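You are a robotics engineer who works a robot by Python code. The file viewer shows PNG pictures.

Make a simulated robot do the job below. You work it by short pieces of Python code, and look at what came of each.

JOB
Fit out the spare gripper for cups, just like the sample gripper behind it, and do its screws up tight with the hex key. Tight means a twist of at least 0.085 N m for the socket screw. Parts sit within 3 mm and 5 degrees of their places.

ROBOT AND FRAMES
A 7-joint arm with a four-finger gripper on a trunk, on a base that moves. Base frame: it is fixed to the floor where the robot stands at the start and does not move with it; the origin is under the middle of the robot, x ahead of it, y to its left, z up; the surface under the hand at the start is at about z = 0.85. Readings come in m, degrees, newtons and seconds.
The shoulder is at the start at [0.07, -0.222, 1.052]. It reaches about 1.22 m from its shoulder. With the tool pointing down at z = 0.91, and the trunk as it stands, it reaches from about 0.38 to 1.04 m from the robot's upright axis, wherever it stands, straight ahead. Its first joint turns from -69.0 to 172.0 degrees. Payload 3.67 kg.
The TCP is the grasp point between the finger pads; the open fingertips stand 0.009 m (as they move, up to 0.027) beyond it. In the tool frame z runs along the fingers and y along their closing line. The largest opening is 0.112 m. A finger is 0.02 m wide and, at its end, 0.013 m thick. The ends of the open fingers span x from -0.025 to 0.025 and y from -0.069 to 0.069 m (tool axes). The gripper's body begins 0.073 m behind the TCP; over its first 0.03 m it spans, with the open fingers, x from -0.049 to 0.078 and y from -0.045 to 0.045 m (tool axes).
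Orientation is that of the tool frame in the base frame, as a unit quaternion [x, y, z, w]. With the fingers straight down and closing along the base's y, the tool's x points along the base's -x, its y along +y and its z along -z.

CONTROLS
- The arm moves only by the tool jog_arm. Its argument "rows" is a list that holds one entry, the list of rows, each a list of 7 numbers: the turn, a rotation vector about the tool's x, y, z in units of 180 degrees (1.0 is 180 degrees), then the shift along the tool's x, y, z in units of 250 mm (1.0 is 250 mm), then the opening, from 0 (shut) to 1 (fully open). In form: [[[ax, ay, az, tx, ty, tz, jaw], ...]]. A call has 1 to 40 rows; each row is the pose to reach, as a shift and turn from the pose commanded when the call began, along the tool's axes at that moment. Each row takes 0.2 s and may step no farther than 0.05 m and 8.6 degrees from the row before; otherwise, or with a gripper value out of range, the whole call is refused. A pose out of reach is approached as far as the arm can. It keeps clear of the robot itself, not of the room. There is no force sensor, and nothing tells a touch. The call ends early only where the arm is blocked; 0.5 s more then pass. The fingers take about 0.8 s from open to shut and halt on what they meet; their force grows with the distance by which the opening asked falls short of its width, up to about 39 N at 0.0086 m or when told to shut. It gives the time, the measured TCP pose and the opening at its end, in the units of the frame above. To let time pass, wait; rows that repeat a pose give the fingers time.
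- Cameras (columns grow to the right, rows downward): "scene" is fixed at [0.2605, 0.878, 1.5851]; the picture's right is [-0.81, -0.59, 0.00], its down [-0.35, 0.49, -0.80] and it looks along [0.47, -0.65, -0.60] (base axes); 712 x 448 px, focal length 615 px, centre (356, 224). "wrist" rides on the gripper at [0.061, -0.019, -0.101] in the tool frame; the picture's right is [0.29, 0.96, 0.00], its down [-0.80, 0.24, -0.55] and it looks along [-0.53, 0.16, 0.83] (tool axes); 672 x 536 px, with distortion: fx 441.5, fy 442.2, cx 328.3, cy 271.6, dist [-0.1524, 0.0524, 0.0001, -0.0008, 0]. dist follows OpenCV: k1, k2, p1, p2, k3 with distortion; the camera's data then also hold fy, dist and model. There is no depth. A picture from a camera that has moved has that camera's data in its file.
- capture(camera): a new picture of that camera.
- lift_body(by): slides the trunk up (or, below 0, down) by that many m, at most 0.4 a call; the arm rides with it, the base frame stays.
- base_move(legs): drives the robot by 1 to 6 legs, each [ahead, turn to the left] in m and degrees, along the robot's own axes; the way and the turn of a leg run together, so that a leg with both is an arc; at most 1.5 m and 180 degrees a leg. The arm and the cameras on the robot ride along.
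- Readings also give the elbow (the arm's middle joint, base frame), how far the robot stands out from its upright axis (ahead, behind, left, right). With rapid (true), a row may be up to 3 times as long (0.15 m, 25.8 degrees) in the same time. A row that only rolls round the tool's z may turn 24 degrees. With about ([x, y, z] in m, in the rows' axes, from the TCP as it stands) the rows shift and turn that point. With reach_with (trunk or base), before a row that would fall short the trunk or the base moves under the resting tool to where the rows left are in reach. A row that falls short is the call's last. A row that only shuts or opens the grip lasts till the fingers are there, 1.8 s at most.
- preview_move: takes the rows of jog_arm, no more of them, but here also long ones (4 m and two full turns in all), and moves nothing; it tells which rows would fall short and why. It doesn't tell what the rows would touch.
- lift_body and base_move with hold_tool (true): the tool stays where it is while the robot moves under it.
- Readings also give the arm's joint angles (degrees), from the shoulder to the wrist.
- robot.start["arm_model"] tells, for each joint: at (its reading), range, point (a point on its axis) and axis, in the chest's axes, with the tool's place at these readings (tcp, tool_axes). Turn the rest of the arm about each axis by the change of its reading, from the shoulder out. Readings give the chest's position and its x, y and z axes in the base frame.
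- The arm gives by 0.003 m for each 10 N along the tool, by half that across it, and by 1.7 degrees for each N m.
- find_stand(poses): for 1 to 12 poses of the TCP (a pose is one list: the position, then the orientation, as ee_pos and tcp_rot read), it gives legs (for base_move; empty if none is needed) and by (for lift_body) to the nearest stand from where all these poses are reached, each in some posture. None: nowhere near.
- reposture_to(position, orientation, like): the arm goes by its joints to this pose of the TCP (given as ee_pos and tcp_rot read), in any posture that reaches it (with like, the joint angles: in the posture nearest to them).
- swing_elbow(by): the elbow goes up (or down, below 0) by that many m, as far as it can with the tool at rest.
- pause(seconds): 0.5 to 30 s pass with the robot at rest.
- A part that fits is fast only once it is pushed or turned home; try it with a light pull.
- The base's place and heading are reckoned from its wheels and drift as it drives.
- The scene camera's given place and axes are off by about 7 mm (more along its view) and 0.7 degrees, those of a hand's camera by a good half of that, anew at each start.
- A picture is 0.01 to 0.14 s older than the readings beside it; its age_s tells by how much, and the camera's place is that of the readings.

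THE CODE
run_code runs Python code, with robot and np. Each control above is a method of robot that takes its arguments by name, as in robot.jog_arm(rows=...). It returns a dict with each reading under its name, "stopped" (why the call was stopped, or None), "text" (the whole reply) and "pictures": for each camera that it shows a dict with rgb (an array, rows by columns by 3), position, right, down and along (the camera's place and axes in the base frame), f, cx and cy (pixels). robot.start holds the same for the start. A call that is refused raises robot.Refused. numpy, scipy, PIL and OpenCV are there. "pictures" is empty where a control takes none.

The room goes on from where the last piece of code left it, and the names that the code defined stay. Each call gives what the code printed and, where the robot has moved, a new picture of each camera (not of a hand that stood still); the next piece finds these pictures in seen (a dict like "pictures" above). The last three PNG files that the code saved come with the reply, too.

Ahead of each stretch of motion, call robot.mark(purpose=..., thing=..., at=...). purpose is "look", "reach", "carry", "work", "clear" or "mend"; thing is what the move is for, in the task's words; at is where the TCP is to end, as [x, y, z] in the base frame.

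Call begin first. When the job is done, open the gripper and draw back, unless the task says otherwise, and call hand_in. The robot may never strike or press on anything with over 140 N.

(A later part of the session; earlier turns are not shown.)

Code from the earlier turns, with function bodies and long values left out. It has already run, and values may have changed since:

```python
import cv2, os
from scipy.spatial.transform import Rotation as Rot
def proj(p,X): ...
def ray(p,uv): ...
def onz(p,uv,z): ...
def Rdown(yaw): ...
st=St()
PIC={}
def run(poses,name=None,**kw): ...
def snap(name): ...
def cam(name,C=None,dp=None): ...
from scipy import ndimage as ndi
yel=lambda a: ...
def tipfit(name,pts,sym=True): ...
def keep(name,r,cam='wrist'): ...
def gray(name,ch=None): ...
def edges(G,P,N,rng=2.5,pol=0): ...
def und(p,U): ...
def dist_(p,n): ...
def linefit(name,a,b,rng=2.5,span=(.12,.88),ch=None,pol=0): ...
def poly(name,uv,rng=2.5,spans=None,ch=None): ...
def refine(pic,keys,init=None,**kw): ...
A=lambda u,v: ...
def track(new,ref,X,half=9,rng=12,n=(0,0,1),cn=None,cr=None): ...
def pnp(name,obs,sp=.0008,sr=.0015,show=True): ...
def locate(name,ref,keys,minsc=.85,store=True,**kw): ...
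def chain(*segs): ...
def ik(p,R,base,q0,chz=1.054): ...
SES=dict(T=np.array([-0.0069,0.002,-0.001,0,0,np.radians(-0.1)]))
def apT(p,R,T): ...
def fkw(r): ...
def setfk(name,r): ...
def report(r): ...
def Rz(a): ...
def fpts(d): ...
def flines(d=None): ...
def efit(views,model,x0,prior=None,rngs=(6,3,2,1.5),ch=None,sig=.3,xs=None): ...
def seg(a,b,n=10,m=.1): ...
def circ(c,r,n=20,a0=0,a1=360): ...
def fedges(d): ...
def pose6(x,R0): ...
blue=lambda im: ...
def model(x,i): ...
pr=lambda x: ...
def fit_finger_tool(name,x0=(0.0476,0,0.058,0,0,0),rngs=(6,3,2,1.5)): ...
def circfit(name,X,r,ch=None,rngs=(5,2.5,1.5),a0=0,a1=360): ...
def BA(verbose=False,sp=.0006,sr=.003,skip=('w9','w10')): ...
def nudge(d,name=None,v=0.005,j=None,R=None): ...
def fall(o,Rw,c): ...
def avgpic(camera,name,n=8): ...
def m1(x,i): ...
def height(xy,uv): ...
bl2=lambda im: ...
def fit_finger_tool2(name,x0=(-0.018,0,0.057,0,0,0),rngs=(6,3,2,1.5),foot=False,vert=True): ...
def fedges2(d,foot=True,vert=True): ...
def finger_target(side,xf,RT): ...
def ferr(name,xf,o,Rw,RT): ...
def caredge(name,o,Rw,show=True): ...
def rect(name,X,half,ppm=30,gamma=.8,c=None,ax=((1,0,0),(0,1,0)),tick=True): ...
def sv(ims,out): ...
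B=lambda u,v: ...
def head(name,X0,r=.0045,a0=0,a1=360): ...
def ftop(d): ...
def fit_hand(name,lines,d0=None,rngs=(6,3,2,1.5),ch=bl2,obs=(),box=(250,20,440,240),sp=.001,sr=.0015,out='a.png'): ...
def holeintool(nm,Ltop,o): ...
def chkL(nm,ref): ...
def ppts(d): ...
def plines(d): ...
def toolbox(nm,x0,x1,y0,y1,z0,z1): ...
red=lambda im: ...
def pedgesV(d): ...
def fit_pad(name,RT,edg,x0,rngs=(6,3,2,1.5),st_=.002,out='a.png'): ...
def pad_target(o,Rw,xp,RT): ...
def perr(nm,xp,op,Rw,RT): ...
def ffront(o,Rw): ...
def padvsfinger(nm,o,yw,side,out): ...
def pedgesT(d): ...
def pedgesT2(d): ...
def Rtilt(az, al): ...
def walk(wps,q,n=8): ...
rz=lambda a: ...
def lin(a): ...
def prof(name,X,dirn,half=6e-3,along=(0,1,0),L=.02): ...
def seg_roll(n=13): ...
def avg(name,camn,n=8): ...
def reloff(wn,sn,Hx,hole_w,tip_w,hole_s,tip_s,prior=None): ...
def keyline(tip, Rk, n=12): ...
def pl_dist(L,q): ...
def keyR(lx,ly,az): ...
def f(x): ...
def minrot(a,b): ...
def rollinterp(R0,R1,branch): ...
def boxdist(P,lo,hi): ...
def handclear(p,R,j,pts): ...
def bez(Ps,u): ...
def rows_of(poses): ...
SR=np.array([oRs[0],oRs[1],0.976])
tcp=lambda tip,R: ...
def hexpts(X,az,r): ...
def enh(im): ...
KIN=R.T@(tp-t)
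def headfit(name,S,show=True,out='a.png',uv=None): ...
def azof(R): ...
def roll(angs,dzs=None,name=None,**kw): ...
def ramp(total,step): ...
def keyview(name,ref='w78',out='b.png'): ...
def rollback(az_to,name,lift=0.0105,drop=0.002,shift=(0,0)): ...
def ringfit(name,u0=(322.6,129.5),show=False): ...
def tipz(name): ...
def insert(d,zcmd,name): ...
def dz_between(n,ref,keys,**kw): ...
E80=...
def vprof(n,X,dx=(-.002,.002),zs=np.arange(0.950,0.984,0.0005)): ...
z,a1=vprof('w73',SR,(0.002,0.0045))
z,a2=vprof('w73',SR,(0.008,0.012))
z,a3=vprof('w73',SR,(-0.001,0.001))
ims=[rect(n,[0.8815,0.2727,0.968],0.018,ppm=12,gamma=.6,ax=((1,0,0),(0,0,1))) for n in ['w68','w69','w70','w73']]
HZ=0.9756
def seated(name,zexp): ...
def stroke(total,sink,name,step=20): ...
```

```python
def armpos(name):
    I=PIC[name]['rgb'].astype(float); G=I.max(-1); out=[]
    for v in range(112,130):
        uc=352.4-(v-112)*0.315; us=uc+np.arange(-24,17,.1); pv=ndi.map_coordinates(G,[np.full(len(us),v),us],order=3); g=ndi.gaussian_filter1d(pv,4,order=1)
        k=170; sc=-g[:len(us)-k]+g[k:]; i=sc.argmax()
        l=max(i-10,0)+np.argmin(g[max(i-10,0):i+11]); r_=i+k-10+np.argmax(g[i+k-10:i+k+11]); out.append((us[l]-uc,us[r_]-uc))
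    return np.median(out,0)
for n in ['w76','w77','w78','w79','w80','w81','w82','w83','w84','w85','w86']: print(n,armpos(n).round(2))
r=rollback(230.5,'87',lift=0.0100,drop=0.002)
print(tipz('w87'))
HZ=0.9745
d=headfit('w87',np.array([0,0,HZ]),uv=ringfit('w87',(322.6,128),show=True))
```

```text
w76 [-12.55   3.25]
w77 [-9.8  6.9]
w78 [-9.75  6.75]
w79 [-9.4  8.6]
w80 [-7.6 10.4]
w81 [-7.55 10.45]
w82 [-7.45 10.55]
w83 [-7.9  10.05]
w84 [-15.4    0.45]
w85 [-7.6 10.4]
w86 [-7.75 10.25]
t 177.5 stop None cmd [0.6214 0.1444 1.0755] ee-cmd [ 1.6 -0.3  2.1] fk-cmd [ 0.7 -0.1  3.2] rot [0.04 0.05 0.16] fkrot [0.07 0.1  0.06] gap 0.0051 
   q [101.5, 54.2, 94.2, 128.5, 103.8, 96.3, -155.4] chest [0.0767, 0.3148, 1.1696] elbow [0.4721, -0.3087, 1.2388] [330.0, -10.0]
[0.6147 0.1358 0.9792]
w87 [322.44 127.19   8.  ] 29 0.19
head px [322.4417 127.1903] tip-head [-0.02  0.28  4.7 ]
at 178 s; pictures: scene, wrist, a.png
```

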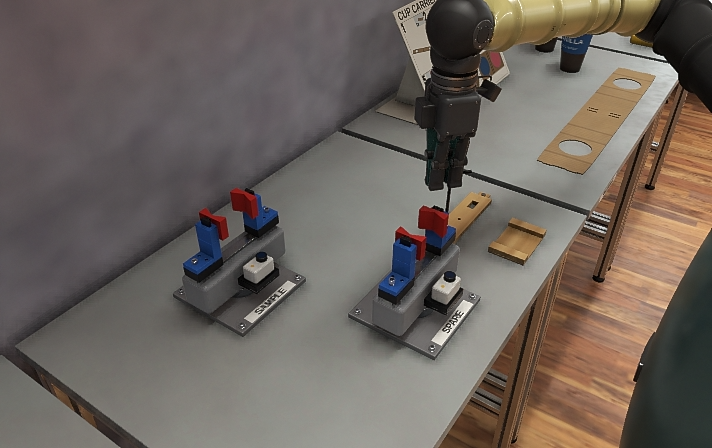

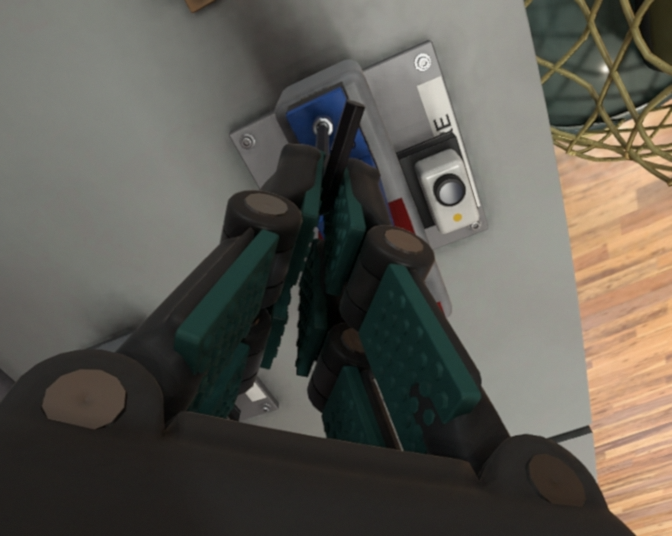

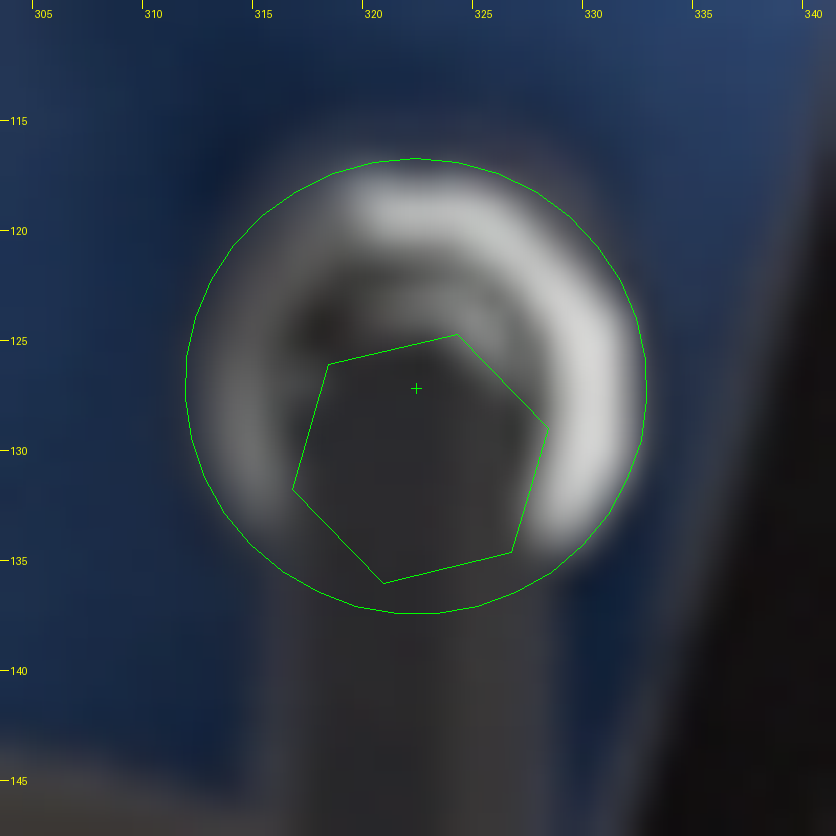

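```python
def armpos(name):
    I=PIC[name]['rgb'].astype(float); ds=np.arange(-22,18,.1); P_=[]
    for v in range(108,116):
        uc=352.4-(v-112)*0.315; P_.append([ndi.map_coordinates(I[...,k],[np.full(len(ds),v),uc+ds],order=3) for k in range(3)])
    P_=np.mean(P_,0); g=np.linalg.norm(ndi.gaussian_filter1d(np.log(P_+8),4,order=1,axis=1),axis=0)
    k=180; sc=np.sqrt(ndi.maximum_filter1d(g,9)[:-k])+np.sqrt(ndi.maximum_filter1d(g,9)[k:]); i=sc.argmax()
    l=max(i-12,0)+np.argmax(g[max(i-12,0):i+13]); r_=i+k-12+np.argmax(g[i+k-12:i+k+13]); return np.array([ds[l],ds[r_]])
for n in ['w76','w77','w78','w79','w80','w81','w82','w83','w84','w85','w86','w87']: print(n,armpos(n).round(2))
r=insert([0.0,0.0003],0.9680,'88')
if seated('w88',0.9720):
    r=stroke(220,0.0008,'89'); print(armpos('w89')); keyview('w89')
else: keyview('w88')
```

```text
w76 [-9.5 10.3]
w77 [-9.5 10.5]
w78 [-9.5 10.4]
w79 [-9.  10.5]
w80 [-9.   9.9]
w81 [-9.  10.1]
w82 [-9.  10.3]
w83 [-9.4  9.6]
w84 [-9.2 10. ]
w85 [-9.2 10. ]
w86 [-9.3  9.7]
w87 [-9.2 10. ]
t 178.6 stop None cmd [0.6214 0.1441 1.0675] ee-cmd [0.2 0.5 3.9] fk-cmd [ 0.8 -0.2  4.1] rot [ 0.35  0.2  -0.1 ] fkrot [ 0.31  0.17 -0.13] gap 0.0051 
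   q [101.1, 54.4, 94.3, 128.5, 103.6, 96.1, -155.4] chest [0.0762, 0.3151, 1.1651] elbow [0.4714, -0.3061, 1.2338] [330.0, -10.0]
tip [0.6147 0.1358 0.9721] cmd tip [0.6142 0.1354 0.968 ]
w88 [322.53 131.76   8.3 ] 29 0.13
seated? True [322.53 131.76] 0.9721
t 181.3 stop None cmd [0.6031 0.1334 1.0667] ee-cmd [ 1.5 -0.6  3.5] fk-cmd [ 0.1 -0.9  2.9] rot [0.27 0.07 0.04] fkrot [0.34 0.04 0.18] gap 0.0051 
   q [114.0, 56.2, 80.2, 131.0, 106.8, 88.9, 62.7] chest [0.0756, 0.3147, 1.1629] elbow [0.4388, -0.318, 1.2878] [110.0, -240.0]
tip [0.6143 0.1352 0.9701] az 10.5
w89 [321.24 131.71   8.27] 29 0.1
[-9.6 10.7]
at 181 s; pictures: scene, wrist, b.png
```

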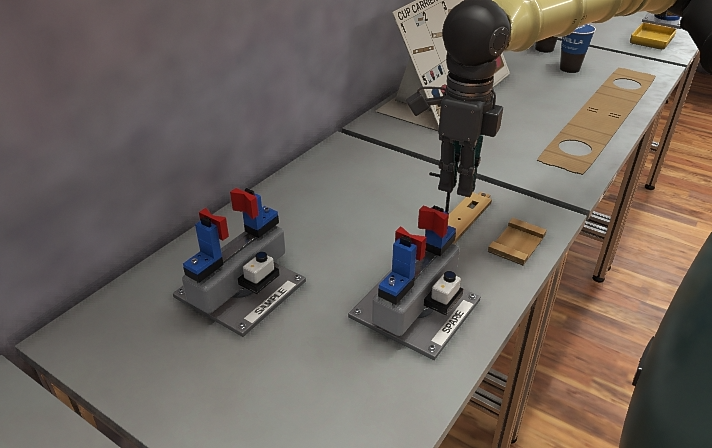

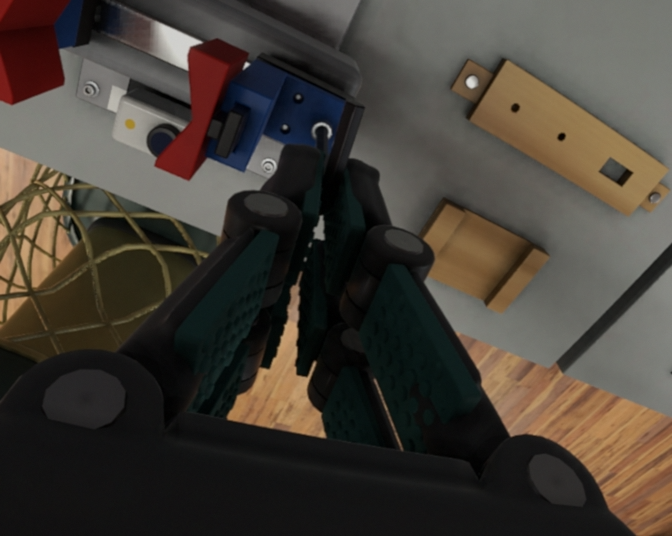

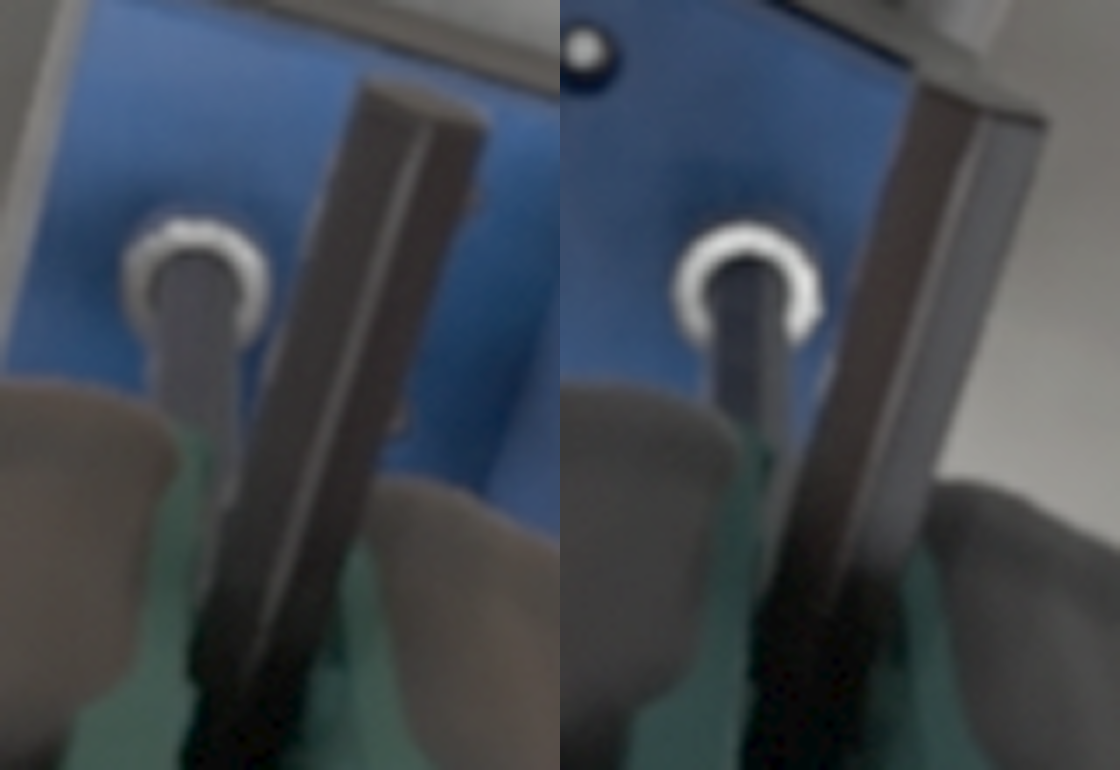

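```python
cnt=[90]
def turn(total,sink,shift=(0,0),step=11):
    ax=st.p+st.R@KIN; a0=st.az; n=max(1,int(np.ceil(abs(total)/step))); poses=[]
    for i in range(1,n+1):
        s_=i/n; R_=Rdown(a0-total*s_); poses.append((tcp(ax+np.array([shift[0],shift[1],-sink])*s_,R_),R_,st.j))
    name=str(cnt[0]); cnt[0]+=1
    r=robot.jog_arm(rows=[rows_of(poses)],rapid=bool(abs(total)/n>8.5)); st.p,st.R=poses[-1][0],poses[-1][1]; st.last=r; st.az=a0-total
    snap(name); avg('w'+name,'wrist',3)
    pf,Rf=fkw(r); pe,Re=apT(np.array(r['ee_pos']),Rot.from_quat(r['tcp_rot']).as_matrix(),SES['T'])
    ap=armpos('w'+name); u=ringfit('w'+name,(322.4,131.7))
    print(name,'t',r['t'],'az',round(st.az,1),'gap',r['finger_gap'],'arm',ap.round(1),'ring',u.round(1),'tipz',round(tipz('w'+name)[2],4),'dz',round((pf-st.p)[2]*1e3,1),'yaw lag fk/ee',np.degrees(Rot.from_matrix(Rf@st.R.T).as_rotvec())[2].round(2),np.degrees(Rot.from_matrix(Re@st.R.T).as_rotvec())[2].round(2),'j7',r['joint angles'][6],r['stopped'])
    return r,ap.mean()-0.4,'w'+name
def creep(az_end,step=21.3,shift=(0,0)):
    while st.az-az_end>1:
        a=min(step,st.az-az_end); r,lag,nm=turn(a,a/360*0.0012,shift); shift=(0,0)
        if r['stopped'] or r['finger_gap']>0.0052 or abs(lag)>1.2: print('sign of seat'); break
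    return nm
nm=creep(-74.7,shift=(0,0.0004)); keyview(nm)
if abs(st.az+74.7)<1: dz_between(nm,'w80',E80,half=8)
```

```text
90 t 182.1 az -10.8 gap 0.0051 arm [-9.7 10.1] ring [321.9 132.2] tipz 0.9708 dz 3.6 yaw lag fk/ee -0.29 -0.24 j7 85.1 None
91 t 182.8 az -32.1 gap 0.0051 arm [-9.6  9.9] ring [322.  132.3] tipz 0.9692 dz 2.2 yaw lag fk/ee 0.27 0.29 j7 105.6 None
92 t 183.7 az -53.4 gap 0.0051 arm [-9.4  9.6] ring [322.  132.2] tipz 0.9705 dz 3.6 yaw lag fk/ee -0.17 -0.21 j7 127.2 None
93 t 184.5 az -74.7 gap 0.0051 arm [-9.4  9.5] ring [322.4 132.2] tipz 0.9703 dz 3.4 yaw lag fk/ee -0.32 -0.36 j7 148.3 None
w93 vs w80 n 7 rms 0.06 tip move [ 0.09 -0.37 -2.57]
at 184 s; pictures: scene, wrist, b.png
```

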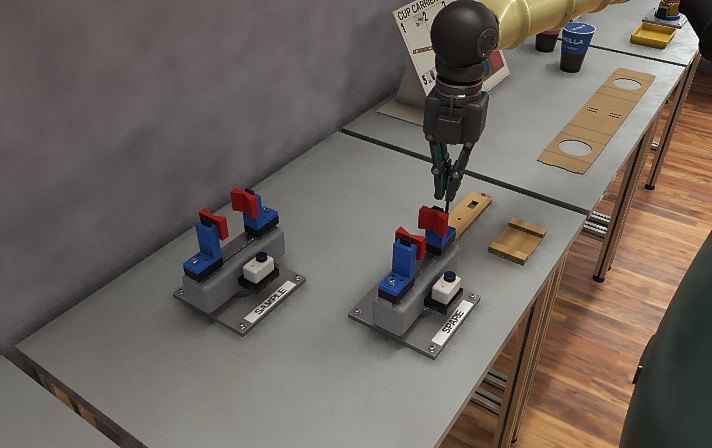

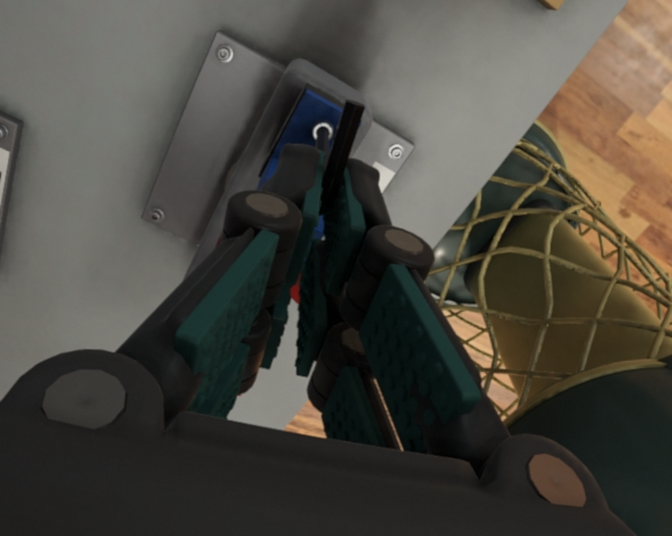

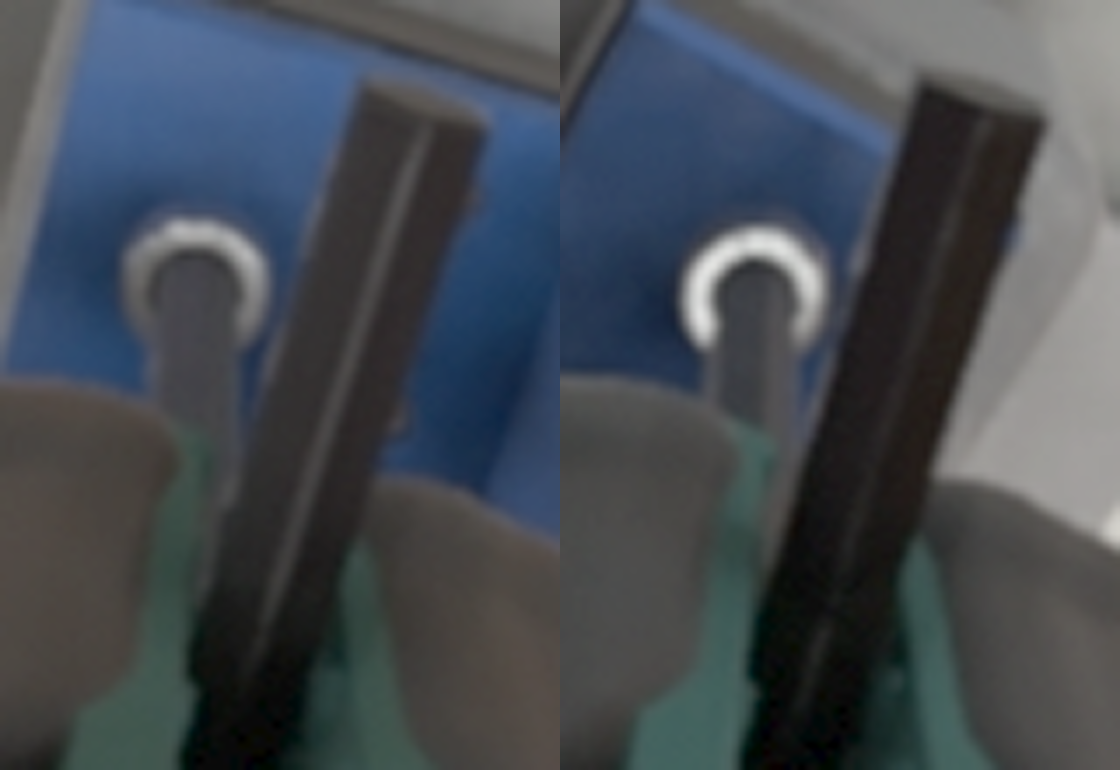

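```python
KIN[0]=0.0112
r=rollback(230.5,'94',lift=0.0090,drop=0.002); cnt[0]=95
print(tipz('w94'))
HZ=0.9736
d=headfit('w94',np.array([0,0,HZ]),uv=ringfit('w94',(322.6,128),show=True))
```

```text
t 188.1 stop None cmd [0.6213 0.1446 1.0734] ee-cmd [0.7 0.5 1.4] fk-cmd [ 0.4 -0.2  1.1] rot [0.1  0.2  0.05] fkrot [0.06 0.14 0.17] gap 0.0051 
   q [101.2, 54.2, 94.9, 128.4, 104.0, 96.8, -155.5] chest [0.0764, 0.3154, 1.1625] elbow [0.4728, -0.3095, 1.227] [330.0, -10.0]
[0.6143 0.1359 0.975 ]
w94 [323.1  130.79   8.15] 29 0.13
head px [323.0978 130.7912] tip-head [ 0.03 -0.54  1.41]
at 188 s; pictures: scene, wrist, a.png
```

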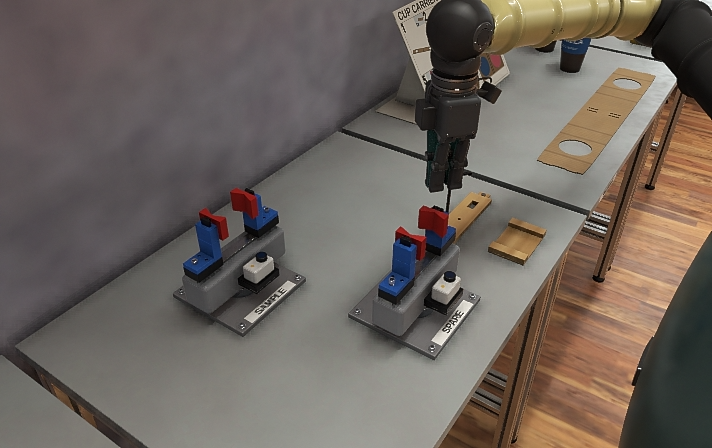

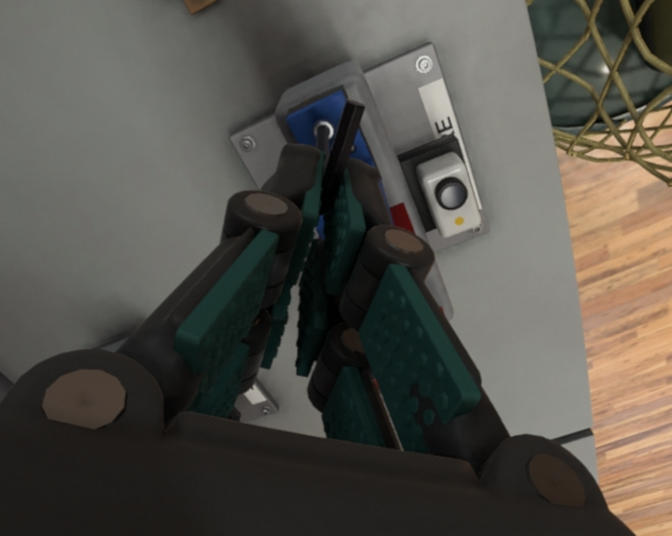

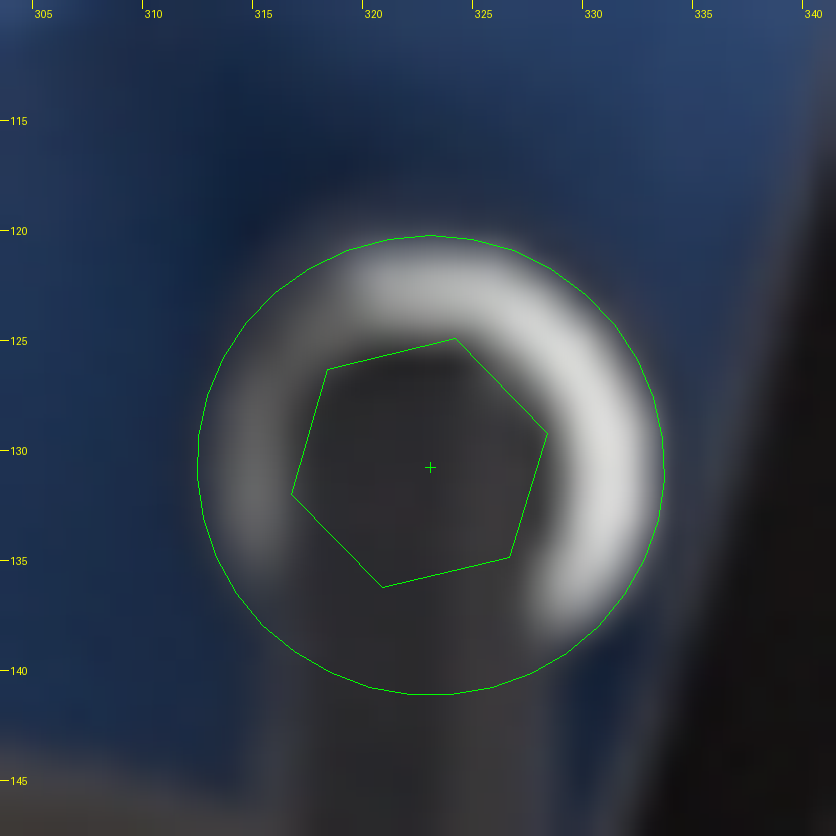

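```python
r=insert([0.0,-0.0005],0.9672,'95'); cnt[0]=96
if seated('w95',0.9713):
    r=stroke(135,0.0004,'96'); cnt[0]=97; ap=armpos('w96'); print(ap); nm='w96'
    if r['finger_gap']<=0.0052 and abs(ap.mean()-.4)<1.2: nm=creep(-74.7)
    keyview(nm)
    if abs(st.az+74.7)<1: dz_between(nm,'w80',E80,half=8)
else: keyview('w95')
```

```text
t 188.9 stop None cmd [0.6213 0.1451 1.0667] ee-cmd [ 1.6 -0.4  4.2] fk-cmd [ 0.8 -0.4  3. ] rot [-0.01  0.15 -0.2 ] fkrot [-0.01  0.21 -0.12] gap 0.0051 
   q [101.0, 54.2, 94.5, 128.5, 103.6, 96.5, -155.2] chest [0.0766, 0.3154, 1.1626] elbow [0.4707, -0.3029, 1.2286] [330.0, -10.0]
tip [0.6146 0.136  0.9702] cmd tip [0.6142 0.1364 0.9672]
w95 [322.26 131.91   8.29] 29 0.14
seated? True [322.26 131.91] 0.9702
t 190.9 stop None cmd [0.6152 0.1253 1.0663] ee-cmd [2.5 0.2 3.1] fk-cmd [1.7 0.3 2.1] rot [0.11 0.3  0.24] fkrot [0.06 0.3  0.21] gap 0.0051 
   q [106.7, 56.8, 87.3, 129.4, 104.5, 93.0, -23.1] chest [0.0757, 0.3155, 1.1671] elbow [0.4495, -0.3193, 1.2579] [200.0, -150.0]
tip [0.6153 0.1368 0.9689] az 95.5
w96 [320.65 131.89   8.49] 29 0.13
[-9.1 10.1]
97 t 191.6 az 74.2 gap 0.0051 arm [-9.4 10. ] ring [321.1 131.8] tipz 0.9699 dz 3.1 yaw lag fk/ee -0.01 -0.06 j7 -1.4 None
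98 t 192.4 az 52.9 gap 0.0051 arm [-9.3  9.7] ring [321.6 132.4] tipz 0.9694 dz 2.7 yaw lag fk/ee -0.16 -0.04 j7 20.6 None
99 t 193.2 az 31.6 gap 0.0051 arm [-9.9 10. ] ring [322.3 132.6] tipz 0.9684 dz 1.8 yaw lag fk/ee -0.09 -0.04 j7 42.1 None
100 t 193.9 az 10.3 gap 0.0051 arm [-19.3  -0.5] ring [322.2 132.6] tipz 0.9699 dz 3.3 yaw lag fk/ee -0.01 0.13 j7 63.7 None
sign of seat
at 194 s; pictures: scene, wrist, b.png
```

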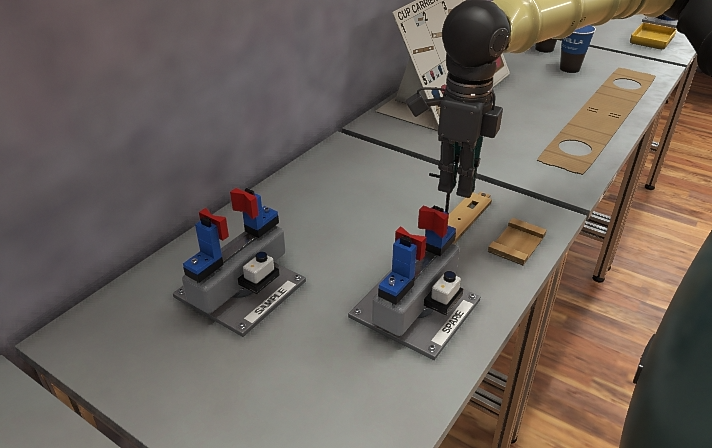

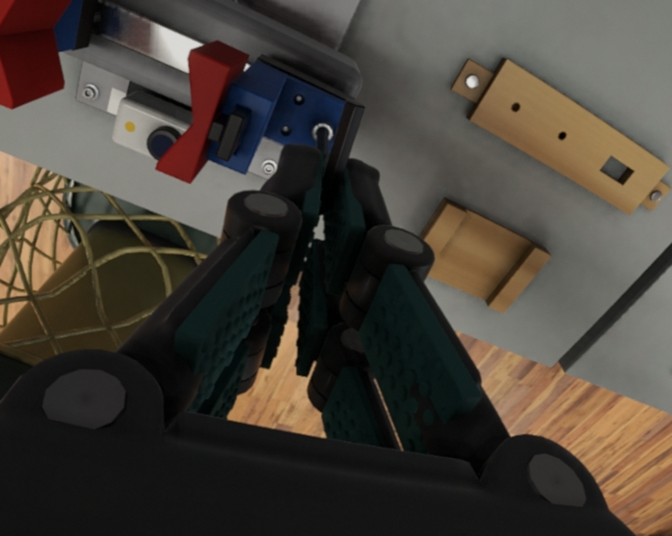

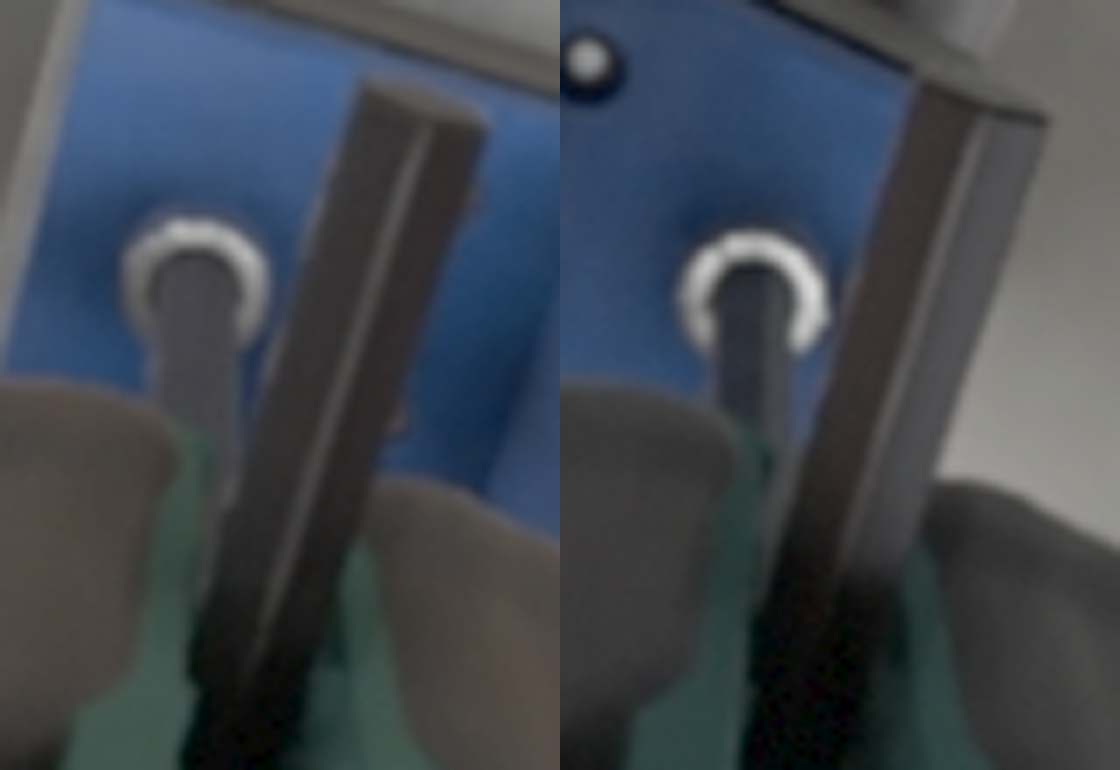

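```python
def armpos(name):
    I=PIC[name]['rgb'].astype(float); ds=np.arange(-24,20,.1); P_=[]
    for v in range(108,116):
        uc=352.4-(v-112)*0.315; P_.append([ndi.map_coordinates(I[...,k],[np.full(len(ds),v),uc+ds],order=3) for k in range(3)])
    P_=np.mean(P_,0); g=np.linalg.norm(ndi.gaussian_filter1d(np.log(P_+8),4,order=1,axis=1),axis=0)
    pk=[i for i in range(3,len(ds)-3) if g[i]==g[max(i-10,0):i+11].max() and g[i]>0.004]
    prs=[(a,b) for a in pk for b in pk if 178<b-a<210]
    if not prs: return np.array([99.,99.])
    a,b=max(prs,key=lambda q:np.log(g[q[0]]*g[q[1]])-0.35*abs((ds[q[0]]+ds[q[1]])/2-.3)); return np.array([ds[a],ds[b]])
for n in ['w79','w86','w89','w97','w99','w100']: print(n,armpos(n).round(2))
c=cam('w89'); E89=['boltL','boltR','nailL','shR']+[onz(c,u,z) for u,z in [((515,108),.8606),((614,171),.8606),((507,59),.8606),((548,256),.8635),((131,124),.925)]]
dz_between('w100','w89',E89,half=8)
nm=creep(-74.7); keyview(nm)
if abs(st.az+74.7)<1: dz_between(nm,'w80',E80,half=8)
```

```text
w79 [-9.  10.5]
w86 [-9.3  9.7]
w89 [-9.8 10.7]
w97 [-9.4 10. ]
w99 [-9.9 10. ]
w100 [-9.9 10.6]
w100 vs w89 n 9 rms 0.06 tip move [ 0.34  0.51 -0.83]
101 t 194.6 az -11.0 gap 0.0051 arm [-9.6 10.1] ring [322.1 132.6] tipz 0.97 dz 3.5 yaw lag fk/ee 0.02 0.08 j7 85.4 None
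102 t 195.3 az -32.3 gap 0.0051 arm [-9.6  9.9] ring [322.1 132.7] tipz 0.9704 dz 4.0 yaw lag fk/ee 0.06 0.13 j7 106.7 None
103 t 196.1 az -53.6 gap 0.0051 arm [-9.2  9.5] ring [321.9 132.5] tipz 0.9692 dz 2.8 yaw lag fk/ee -0.19 -0.16 j7 128.0 None
104 t 196.8 az -74.7 gap 0.0051 arm [-9.2  9.6] ring [322.3 132.4] tipz 0.9693 dz 3.1 yaw lag fk/ee 0.05 0.05 j7 148.4 None
w104 vs w80 n 8 rms 0.08 tip move [ 0.22 -0.58 -3.51]
at 197 s; pictures: scene, wrist, b.png
```

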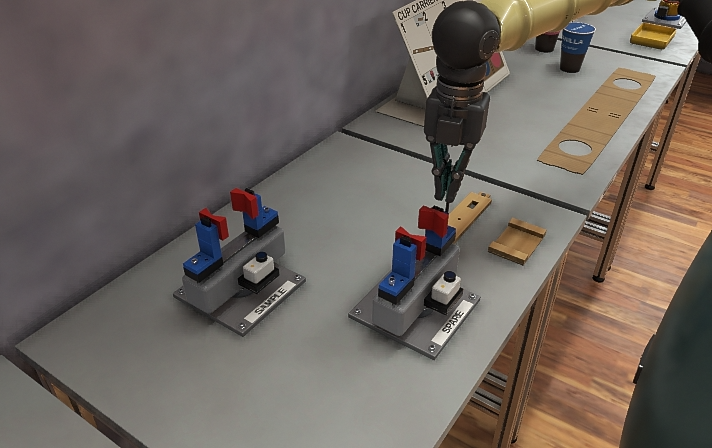

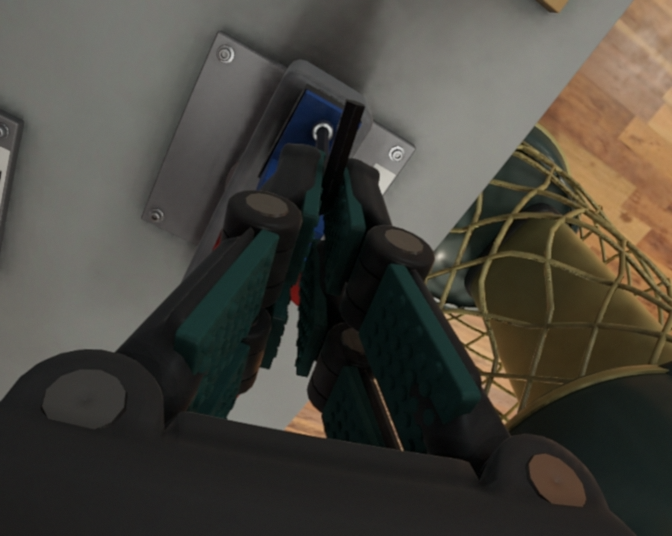

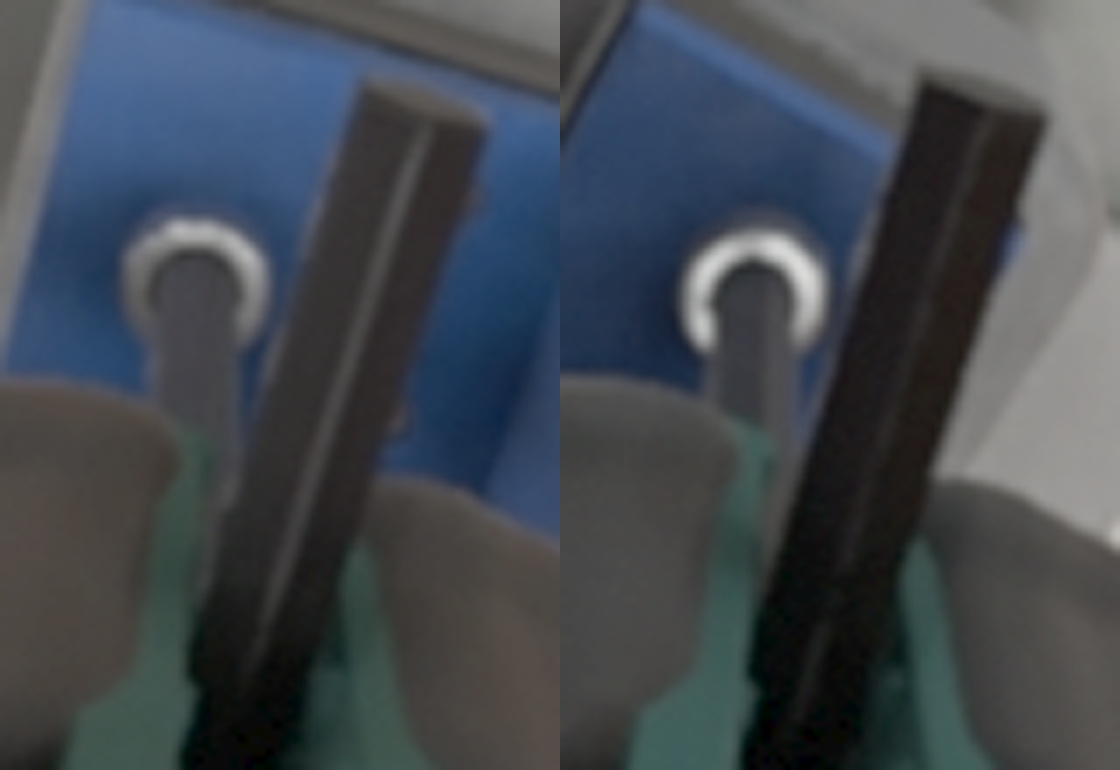

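```python
KIN[0]=0.0110
r=rollback(230.5,'105',lift=0.0095,drop=0.002,shift=(0,0.0003)); cnt[0]=106
print(tipz('w105'))
HZ=0.9727
d=headfit('w105',np.array([0,0,HZ]),uv=ringfit('w105',(322.6,128),show=True))
```

```text
t 200.5 stop None cmd [0.6211 0.1454 1.0732] ee-cmd [ 0.9  0.5 -0.6] fk-cmd [1.4 0.9 0.8] rot [-0.01  0.15  0.16] fkrot [-0.06  0.16  0.15] gap 0.0051 
   q [99.6, 53.9, 96.4, 128.5, 103.4, 97.6, -155.0] chest [0.0776, 0.3156, 1.1649] elbow [0.4738, -0.3072, 1.2248] [330.0, -20.0]
[0.6153 0.1377 0.9745]
w105 [320.13 127.81   8.19] 29 0.31
head px [320.1279 127.8105] tip-head [-0.62  1.36  1.84]
at 201 s; pictures: scene, wrist, a.png
```

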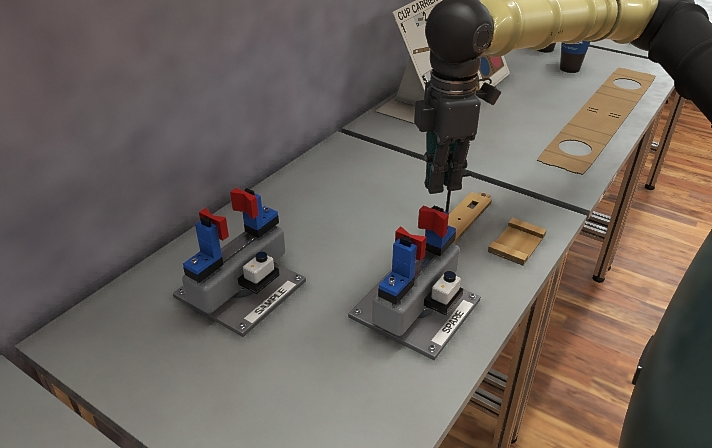

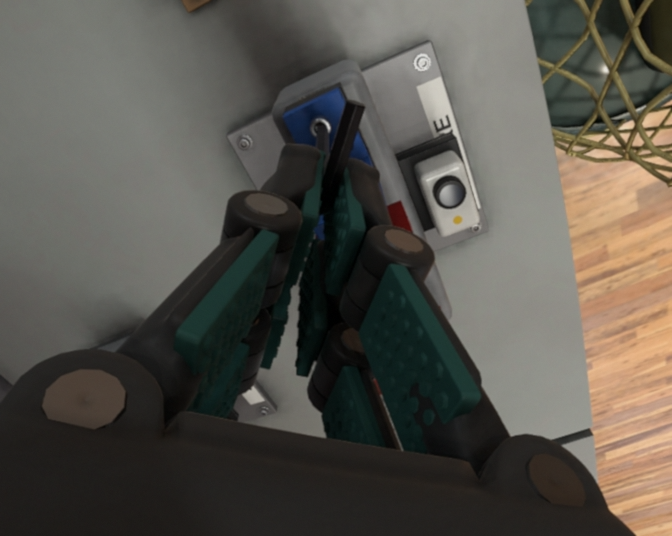

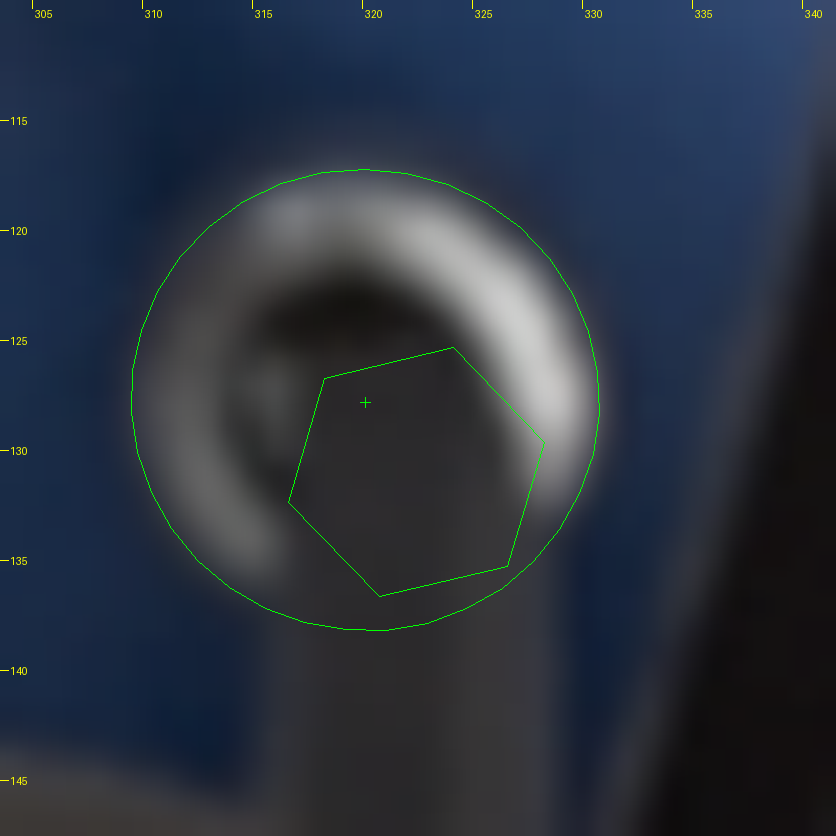

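```python
def insert(d,zcmd,name):
    p0=st.p.copy(); dz=zcmd-(st.p+st.R@KIN)[2]
    poses=[(p0+np.array([-d[0],-d[1],dz*f]),st.R,0.0) for f in (0.05,0.4,1.0)]
    r=run(poses,name); avg('w'+name,'wrist',4); print('tip',tipz('w'+name),'cmd tip',st.p+st.R@KIN); return r
r=insert([-0.00055,0.0012],0.9662,'106'); cnt[0]=107
if seated('w106',0.9703):
    nm=creep(-74.7); keyview(nm)
    if abs(st.az+74.7)<1: dz_between(nm,'w80',E80,half=8)
else: keyview('w106')
```

```text
t 201.4 stop None cmd [0.6217 0.1442 1.0657] ee-cmd [ 1.9 -0.3  3.1] fk-cmd [2.1 0.7 3.6] rot [ 0.05  0.3  -0.2 ] fkrot [-0.06  0.31 -0.13] gap 0.0051 
   q [99.3, 54.1, 96.0, 128.4, 103.0, 97.3, -155.1] chest [0.0771, 0.3159, 1.1651] elbow [0.4747, -0.3033, 1.2253] [330.0, -10.0]
tip [0.6162 0.1363 0.9698] cmd tip [0.6147 0.1357 0.9662]
seated? True [322.55 132.18] 0.9698
107 t 202.3 az 209.2 gap 0.0051 arm [-9.3 10.4] ring [322.3 132. ] tipz 0.97 dz 3.8 yaw lag fk/ee 0.01 -0.03 j7 -134.5 None
108 t 203.2 az 187.9 gap 0.0051 arm [-9.4 10.3] ring [321.8 132. ] tipz 0.9704 dz 4.2 yaw lag fk/ee 0.37 0.35 j7 -114.4 None
109 t 204.1 az 166.6 gap 0.0051 arm [-9.8 10.3] ring [322.1 131.7] tipz 0.9697 dz 3.6 yaw lag fk/ee 0.04 0.06 j7 -93.3 None
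110 t 204.9 az 145.3 gap 0.0051 arm [-9.3 10.2] ring [321.6 132.4] tipz 0.9674 dz 1.5 yaw lag fk/ee 0.15 0.13 j7 -72.5 None
111 t 205.7 az 124.0 gap 0.0051 arm [-9.4 10.3] ring [321.9 132.1] tipz 0.9675 dz 1.7 yaw lag fk/ee 0.3 0.29 j7 -51.6 None
112 t 206.6 az 102.7 gap 0.0051 arm [-9.1 10.3] ring [321.6 132.2] tipz 0.9671 dz 1.4 yaw lag fk/ee 0.13 0.2 j7 -30.0 None
113 t 207.4 az 81.4 gap 0.0051 arm [-9.3 10.4] ring [321.4 132. ] tipz 0.9677 dz 2.0 yaw lag fk/ee 0.24 0.15 j7 -8.7 None
114 t 208.2 az 60.1 gap 0.0051 arm [-9.2 10.1] ring [321.5 132.2] tipz 0.9674 dz 1.8 yaw lag fk/ee 0.26 0.3 j7 12.8 None
115 t 209.1 az 38.8 gap 0.0051 arm [-9.8 10.1] ring [321.6 132.4] tipz 0.9693 dz 3.7 yaw lag fk/ee 0.41 0.34 j7 34.3 None
116 t 209.9 az 17.5 gap 0.0051 arm [-9.5 10.8] ring [321.7 132.6] tipz 0.9681 dz 2.6 yaw lag fk/ee 0.19 0.2 j7 56.3 None
117 t 210.7 az -3.8 gap 0.0051 arm [-9.7 10.5] ring [321.8 132.6] tipz 0.9676 dz 2.1 yaw lag fk/ee 0.13 0.23 j7 77.8 None
118 t 211.4 az -25.1 gap 0.0051 arm [-9.4 10.2] ring [322.  132.8] tipz 0.9681 dz 2.7 yaw lag fk/ee 0.11 0.13 j7 99.3 None
119 t 212.2 az -46.4 gap 0.0051 arm [-9.2  9.7] ring [322.6 133. ] tipz 0.9676 dz 2.3 yaw lag fk/ee 0.26 0.23 j7 120.1 None
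120 t 212.9 az -67.7 gap 0.0051 arm [-9.2  9.7] ring [322.5 132.8] tipz 0.9678 dz 2.6 yaw lag fk/ee 0.17 0.27 j7 141.0 None
121 t 213.4 az -74.7 gap 0.0051 arm [-9.2  9.6] ring [322.9 133. ] tipz 0.9674 dz 2.3 yaw lag fk/ee 0.19 0.12 j7 147.9 None
w121 vs w80 n 8 rms 0.08 tip move [ 0.61 -0.62 -4.47]
at 213 s; pictures: scene, wrist, b.png
```

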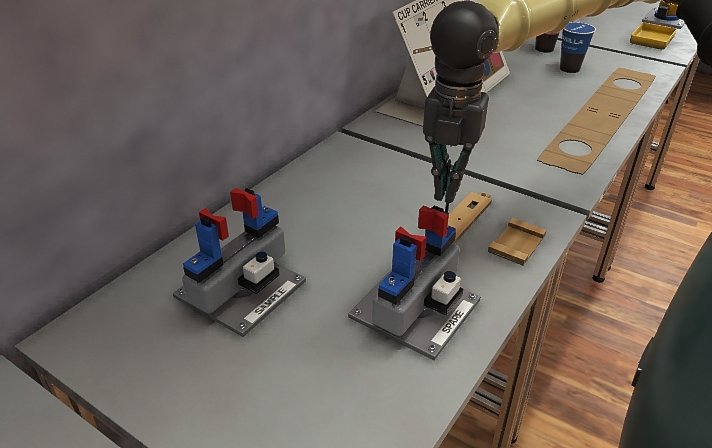

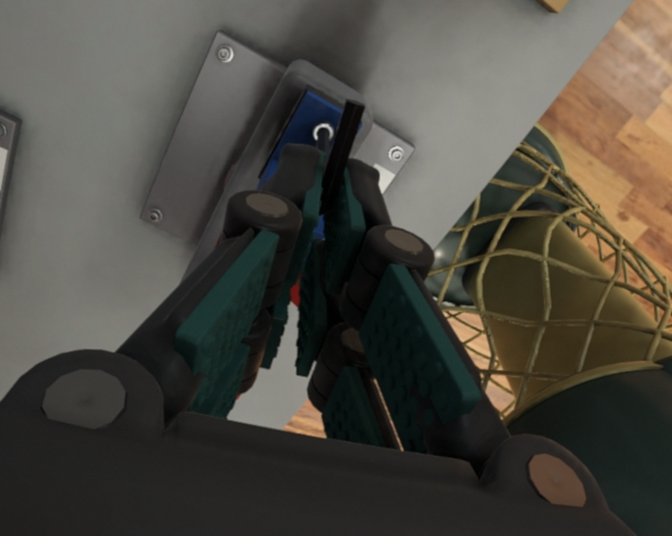

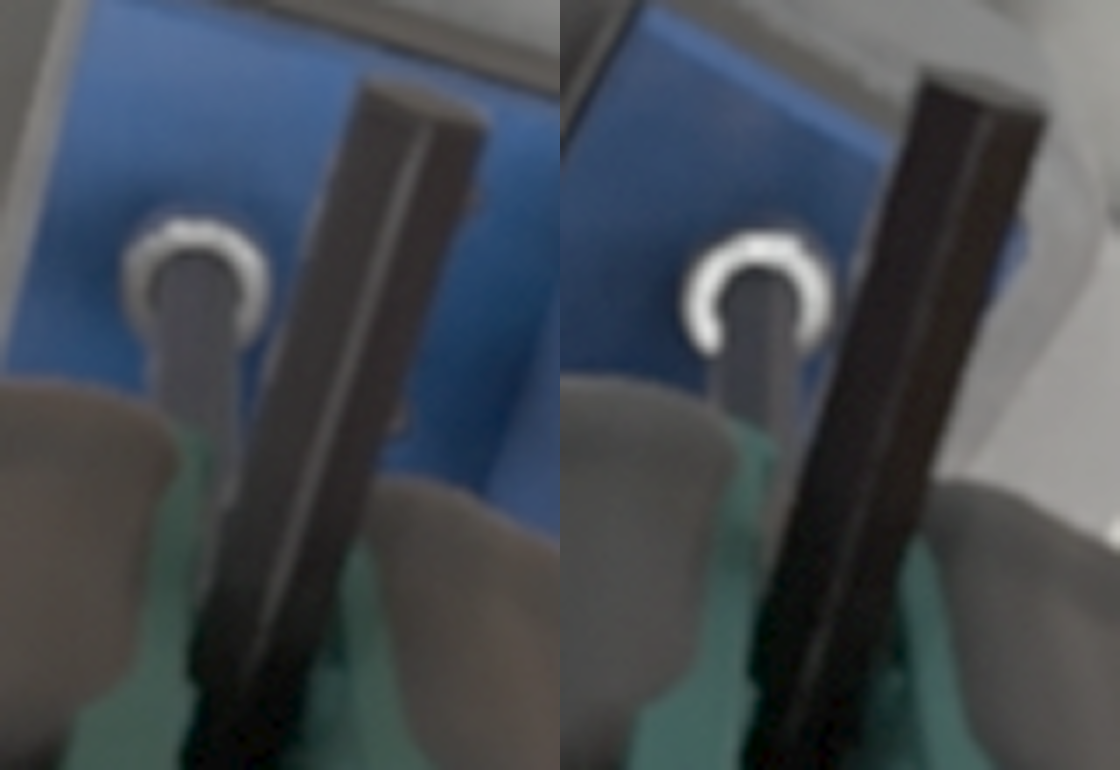

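```python
c0=cam('w80'); P0=onz(c0,ringfit('w80',(322.6,131)),0.9765); dirc=(c0['position']-P0); dirc[2]=0; dirc/=np.linalg.norm(dirc)
for n in ['w80','w83','w86','w93','w104','w121']:
    c=cam(n); u=ringfit(n,(322.6,132)); dr=ray(c,u); tt=((P0-c['position'])@dirc)/(dr@dirc); X=c['position']+tt*dr
    print(n,u.round(2),'head z',round(X[2]*1e3,2),'side',round(np.cross(dirc,X-P0)[2]*1e3,2),'tip z',round(tipz(n)[2]*1e3,2))
ims=[rect(n,[0.6157,0.1400,0.965],0.024,ppm=9,gamma=.6,tick=False) for n in ['w108','w112','w117','w121']]
sv(ims,'a.png')
ims=[cv2.resize((255*(PIC[n]['rgb'][112:148,304:340]/255.)**.5).astype(np.uint8),None,fx=12,fy=12,interpolation=cv2.INTER_CUBIC) for n in ['w80','w93','w104','w121']]
sv(ims,'b.png')
```

```text
w80 [322.62 131.18] head z 976.5 side -0.0 tip z 973.93
w83 [322.47 132.01] head z 975.46 side 0.04 tip z 972.96
w86 [321.9 131.8] head z 975.07 side -0.05 tip z 972.0
w93 [322.39 132.23] head z 974.37 side -0.01 tip z 971.36
w104 [322.28 132.42] head z 972.91 side 0.04 tip z 970.42
w121 [322.93 133.01] head z 972.05 side 0.06 tip z 969.46
at 213 s; pictures: a.png, b.png
```

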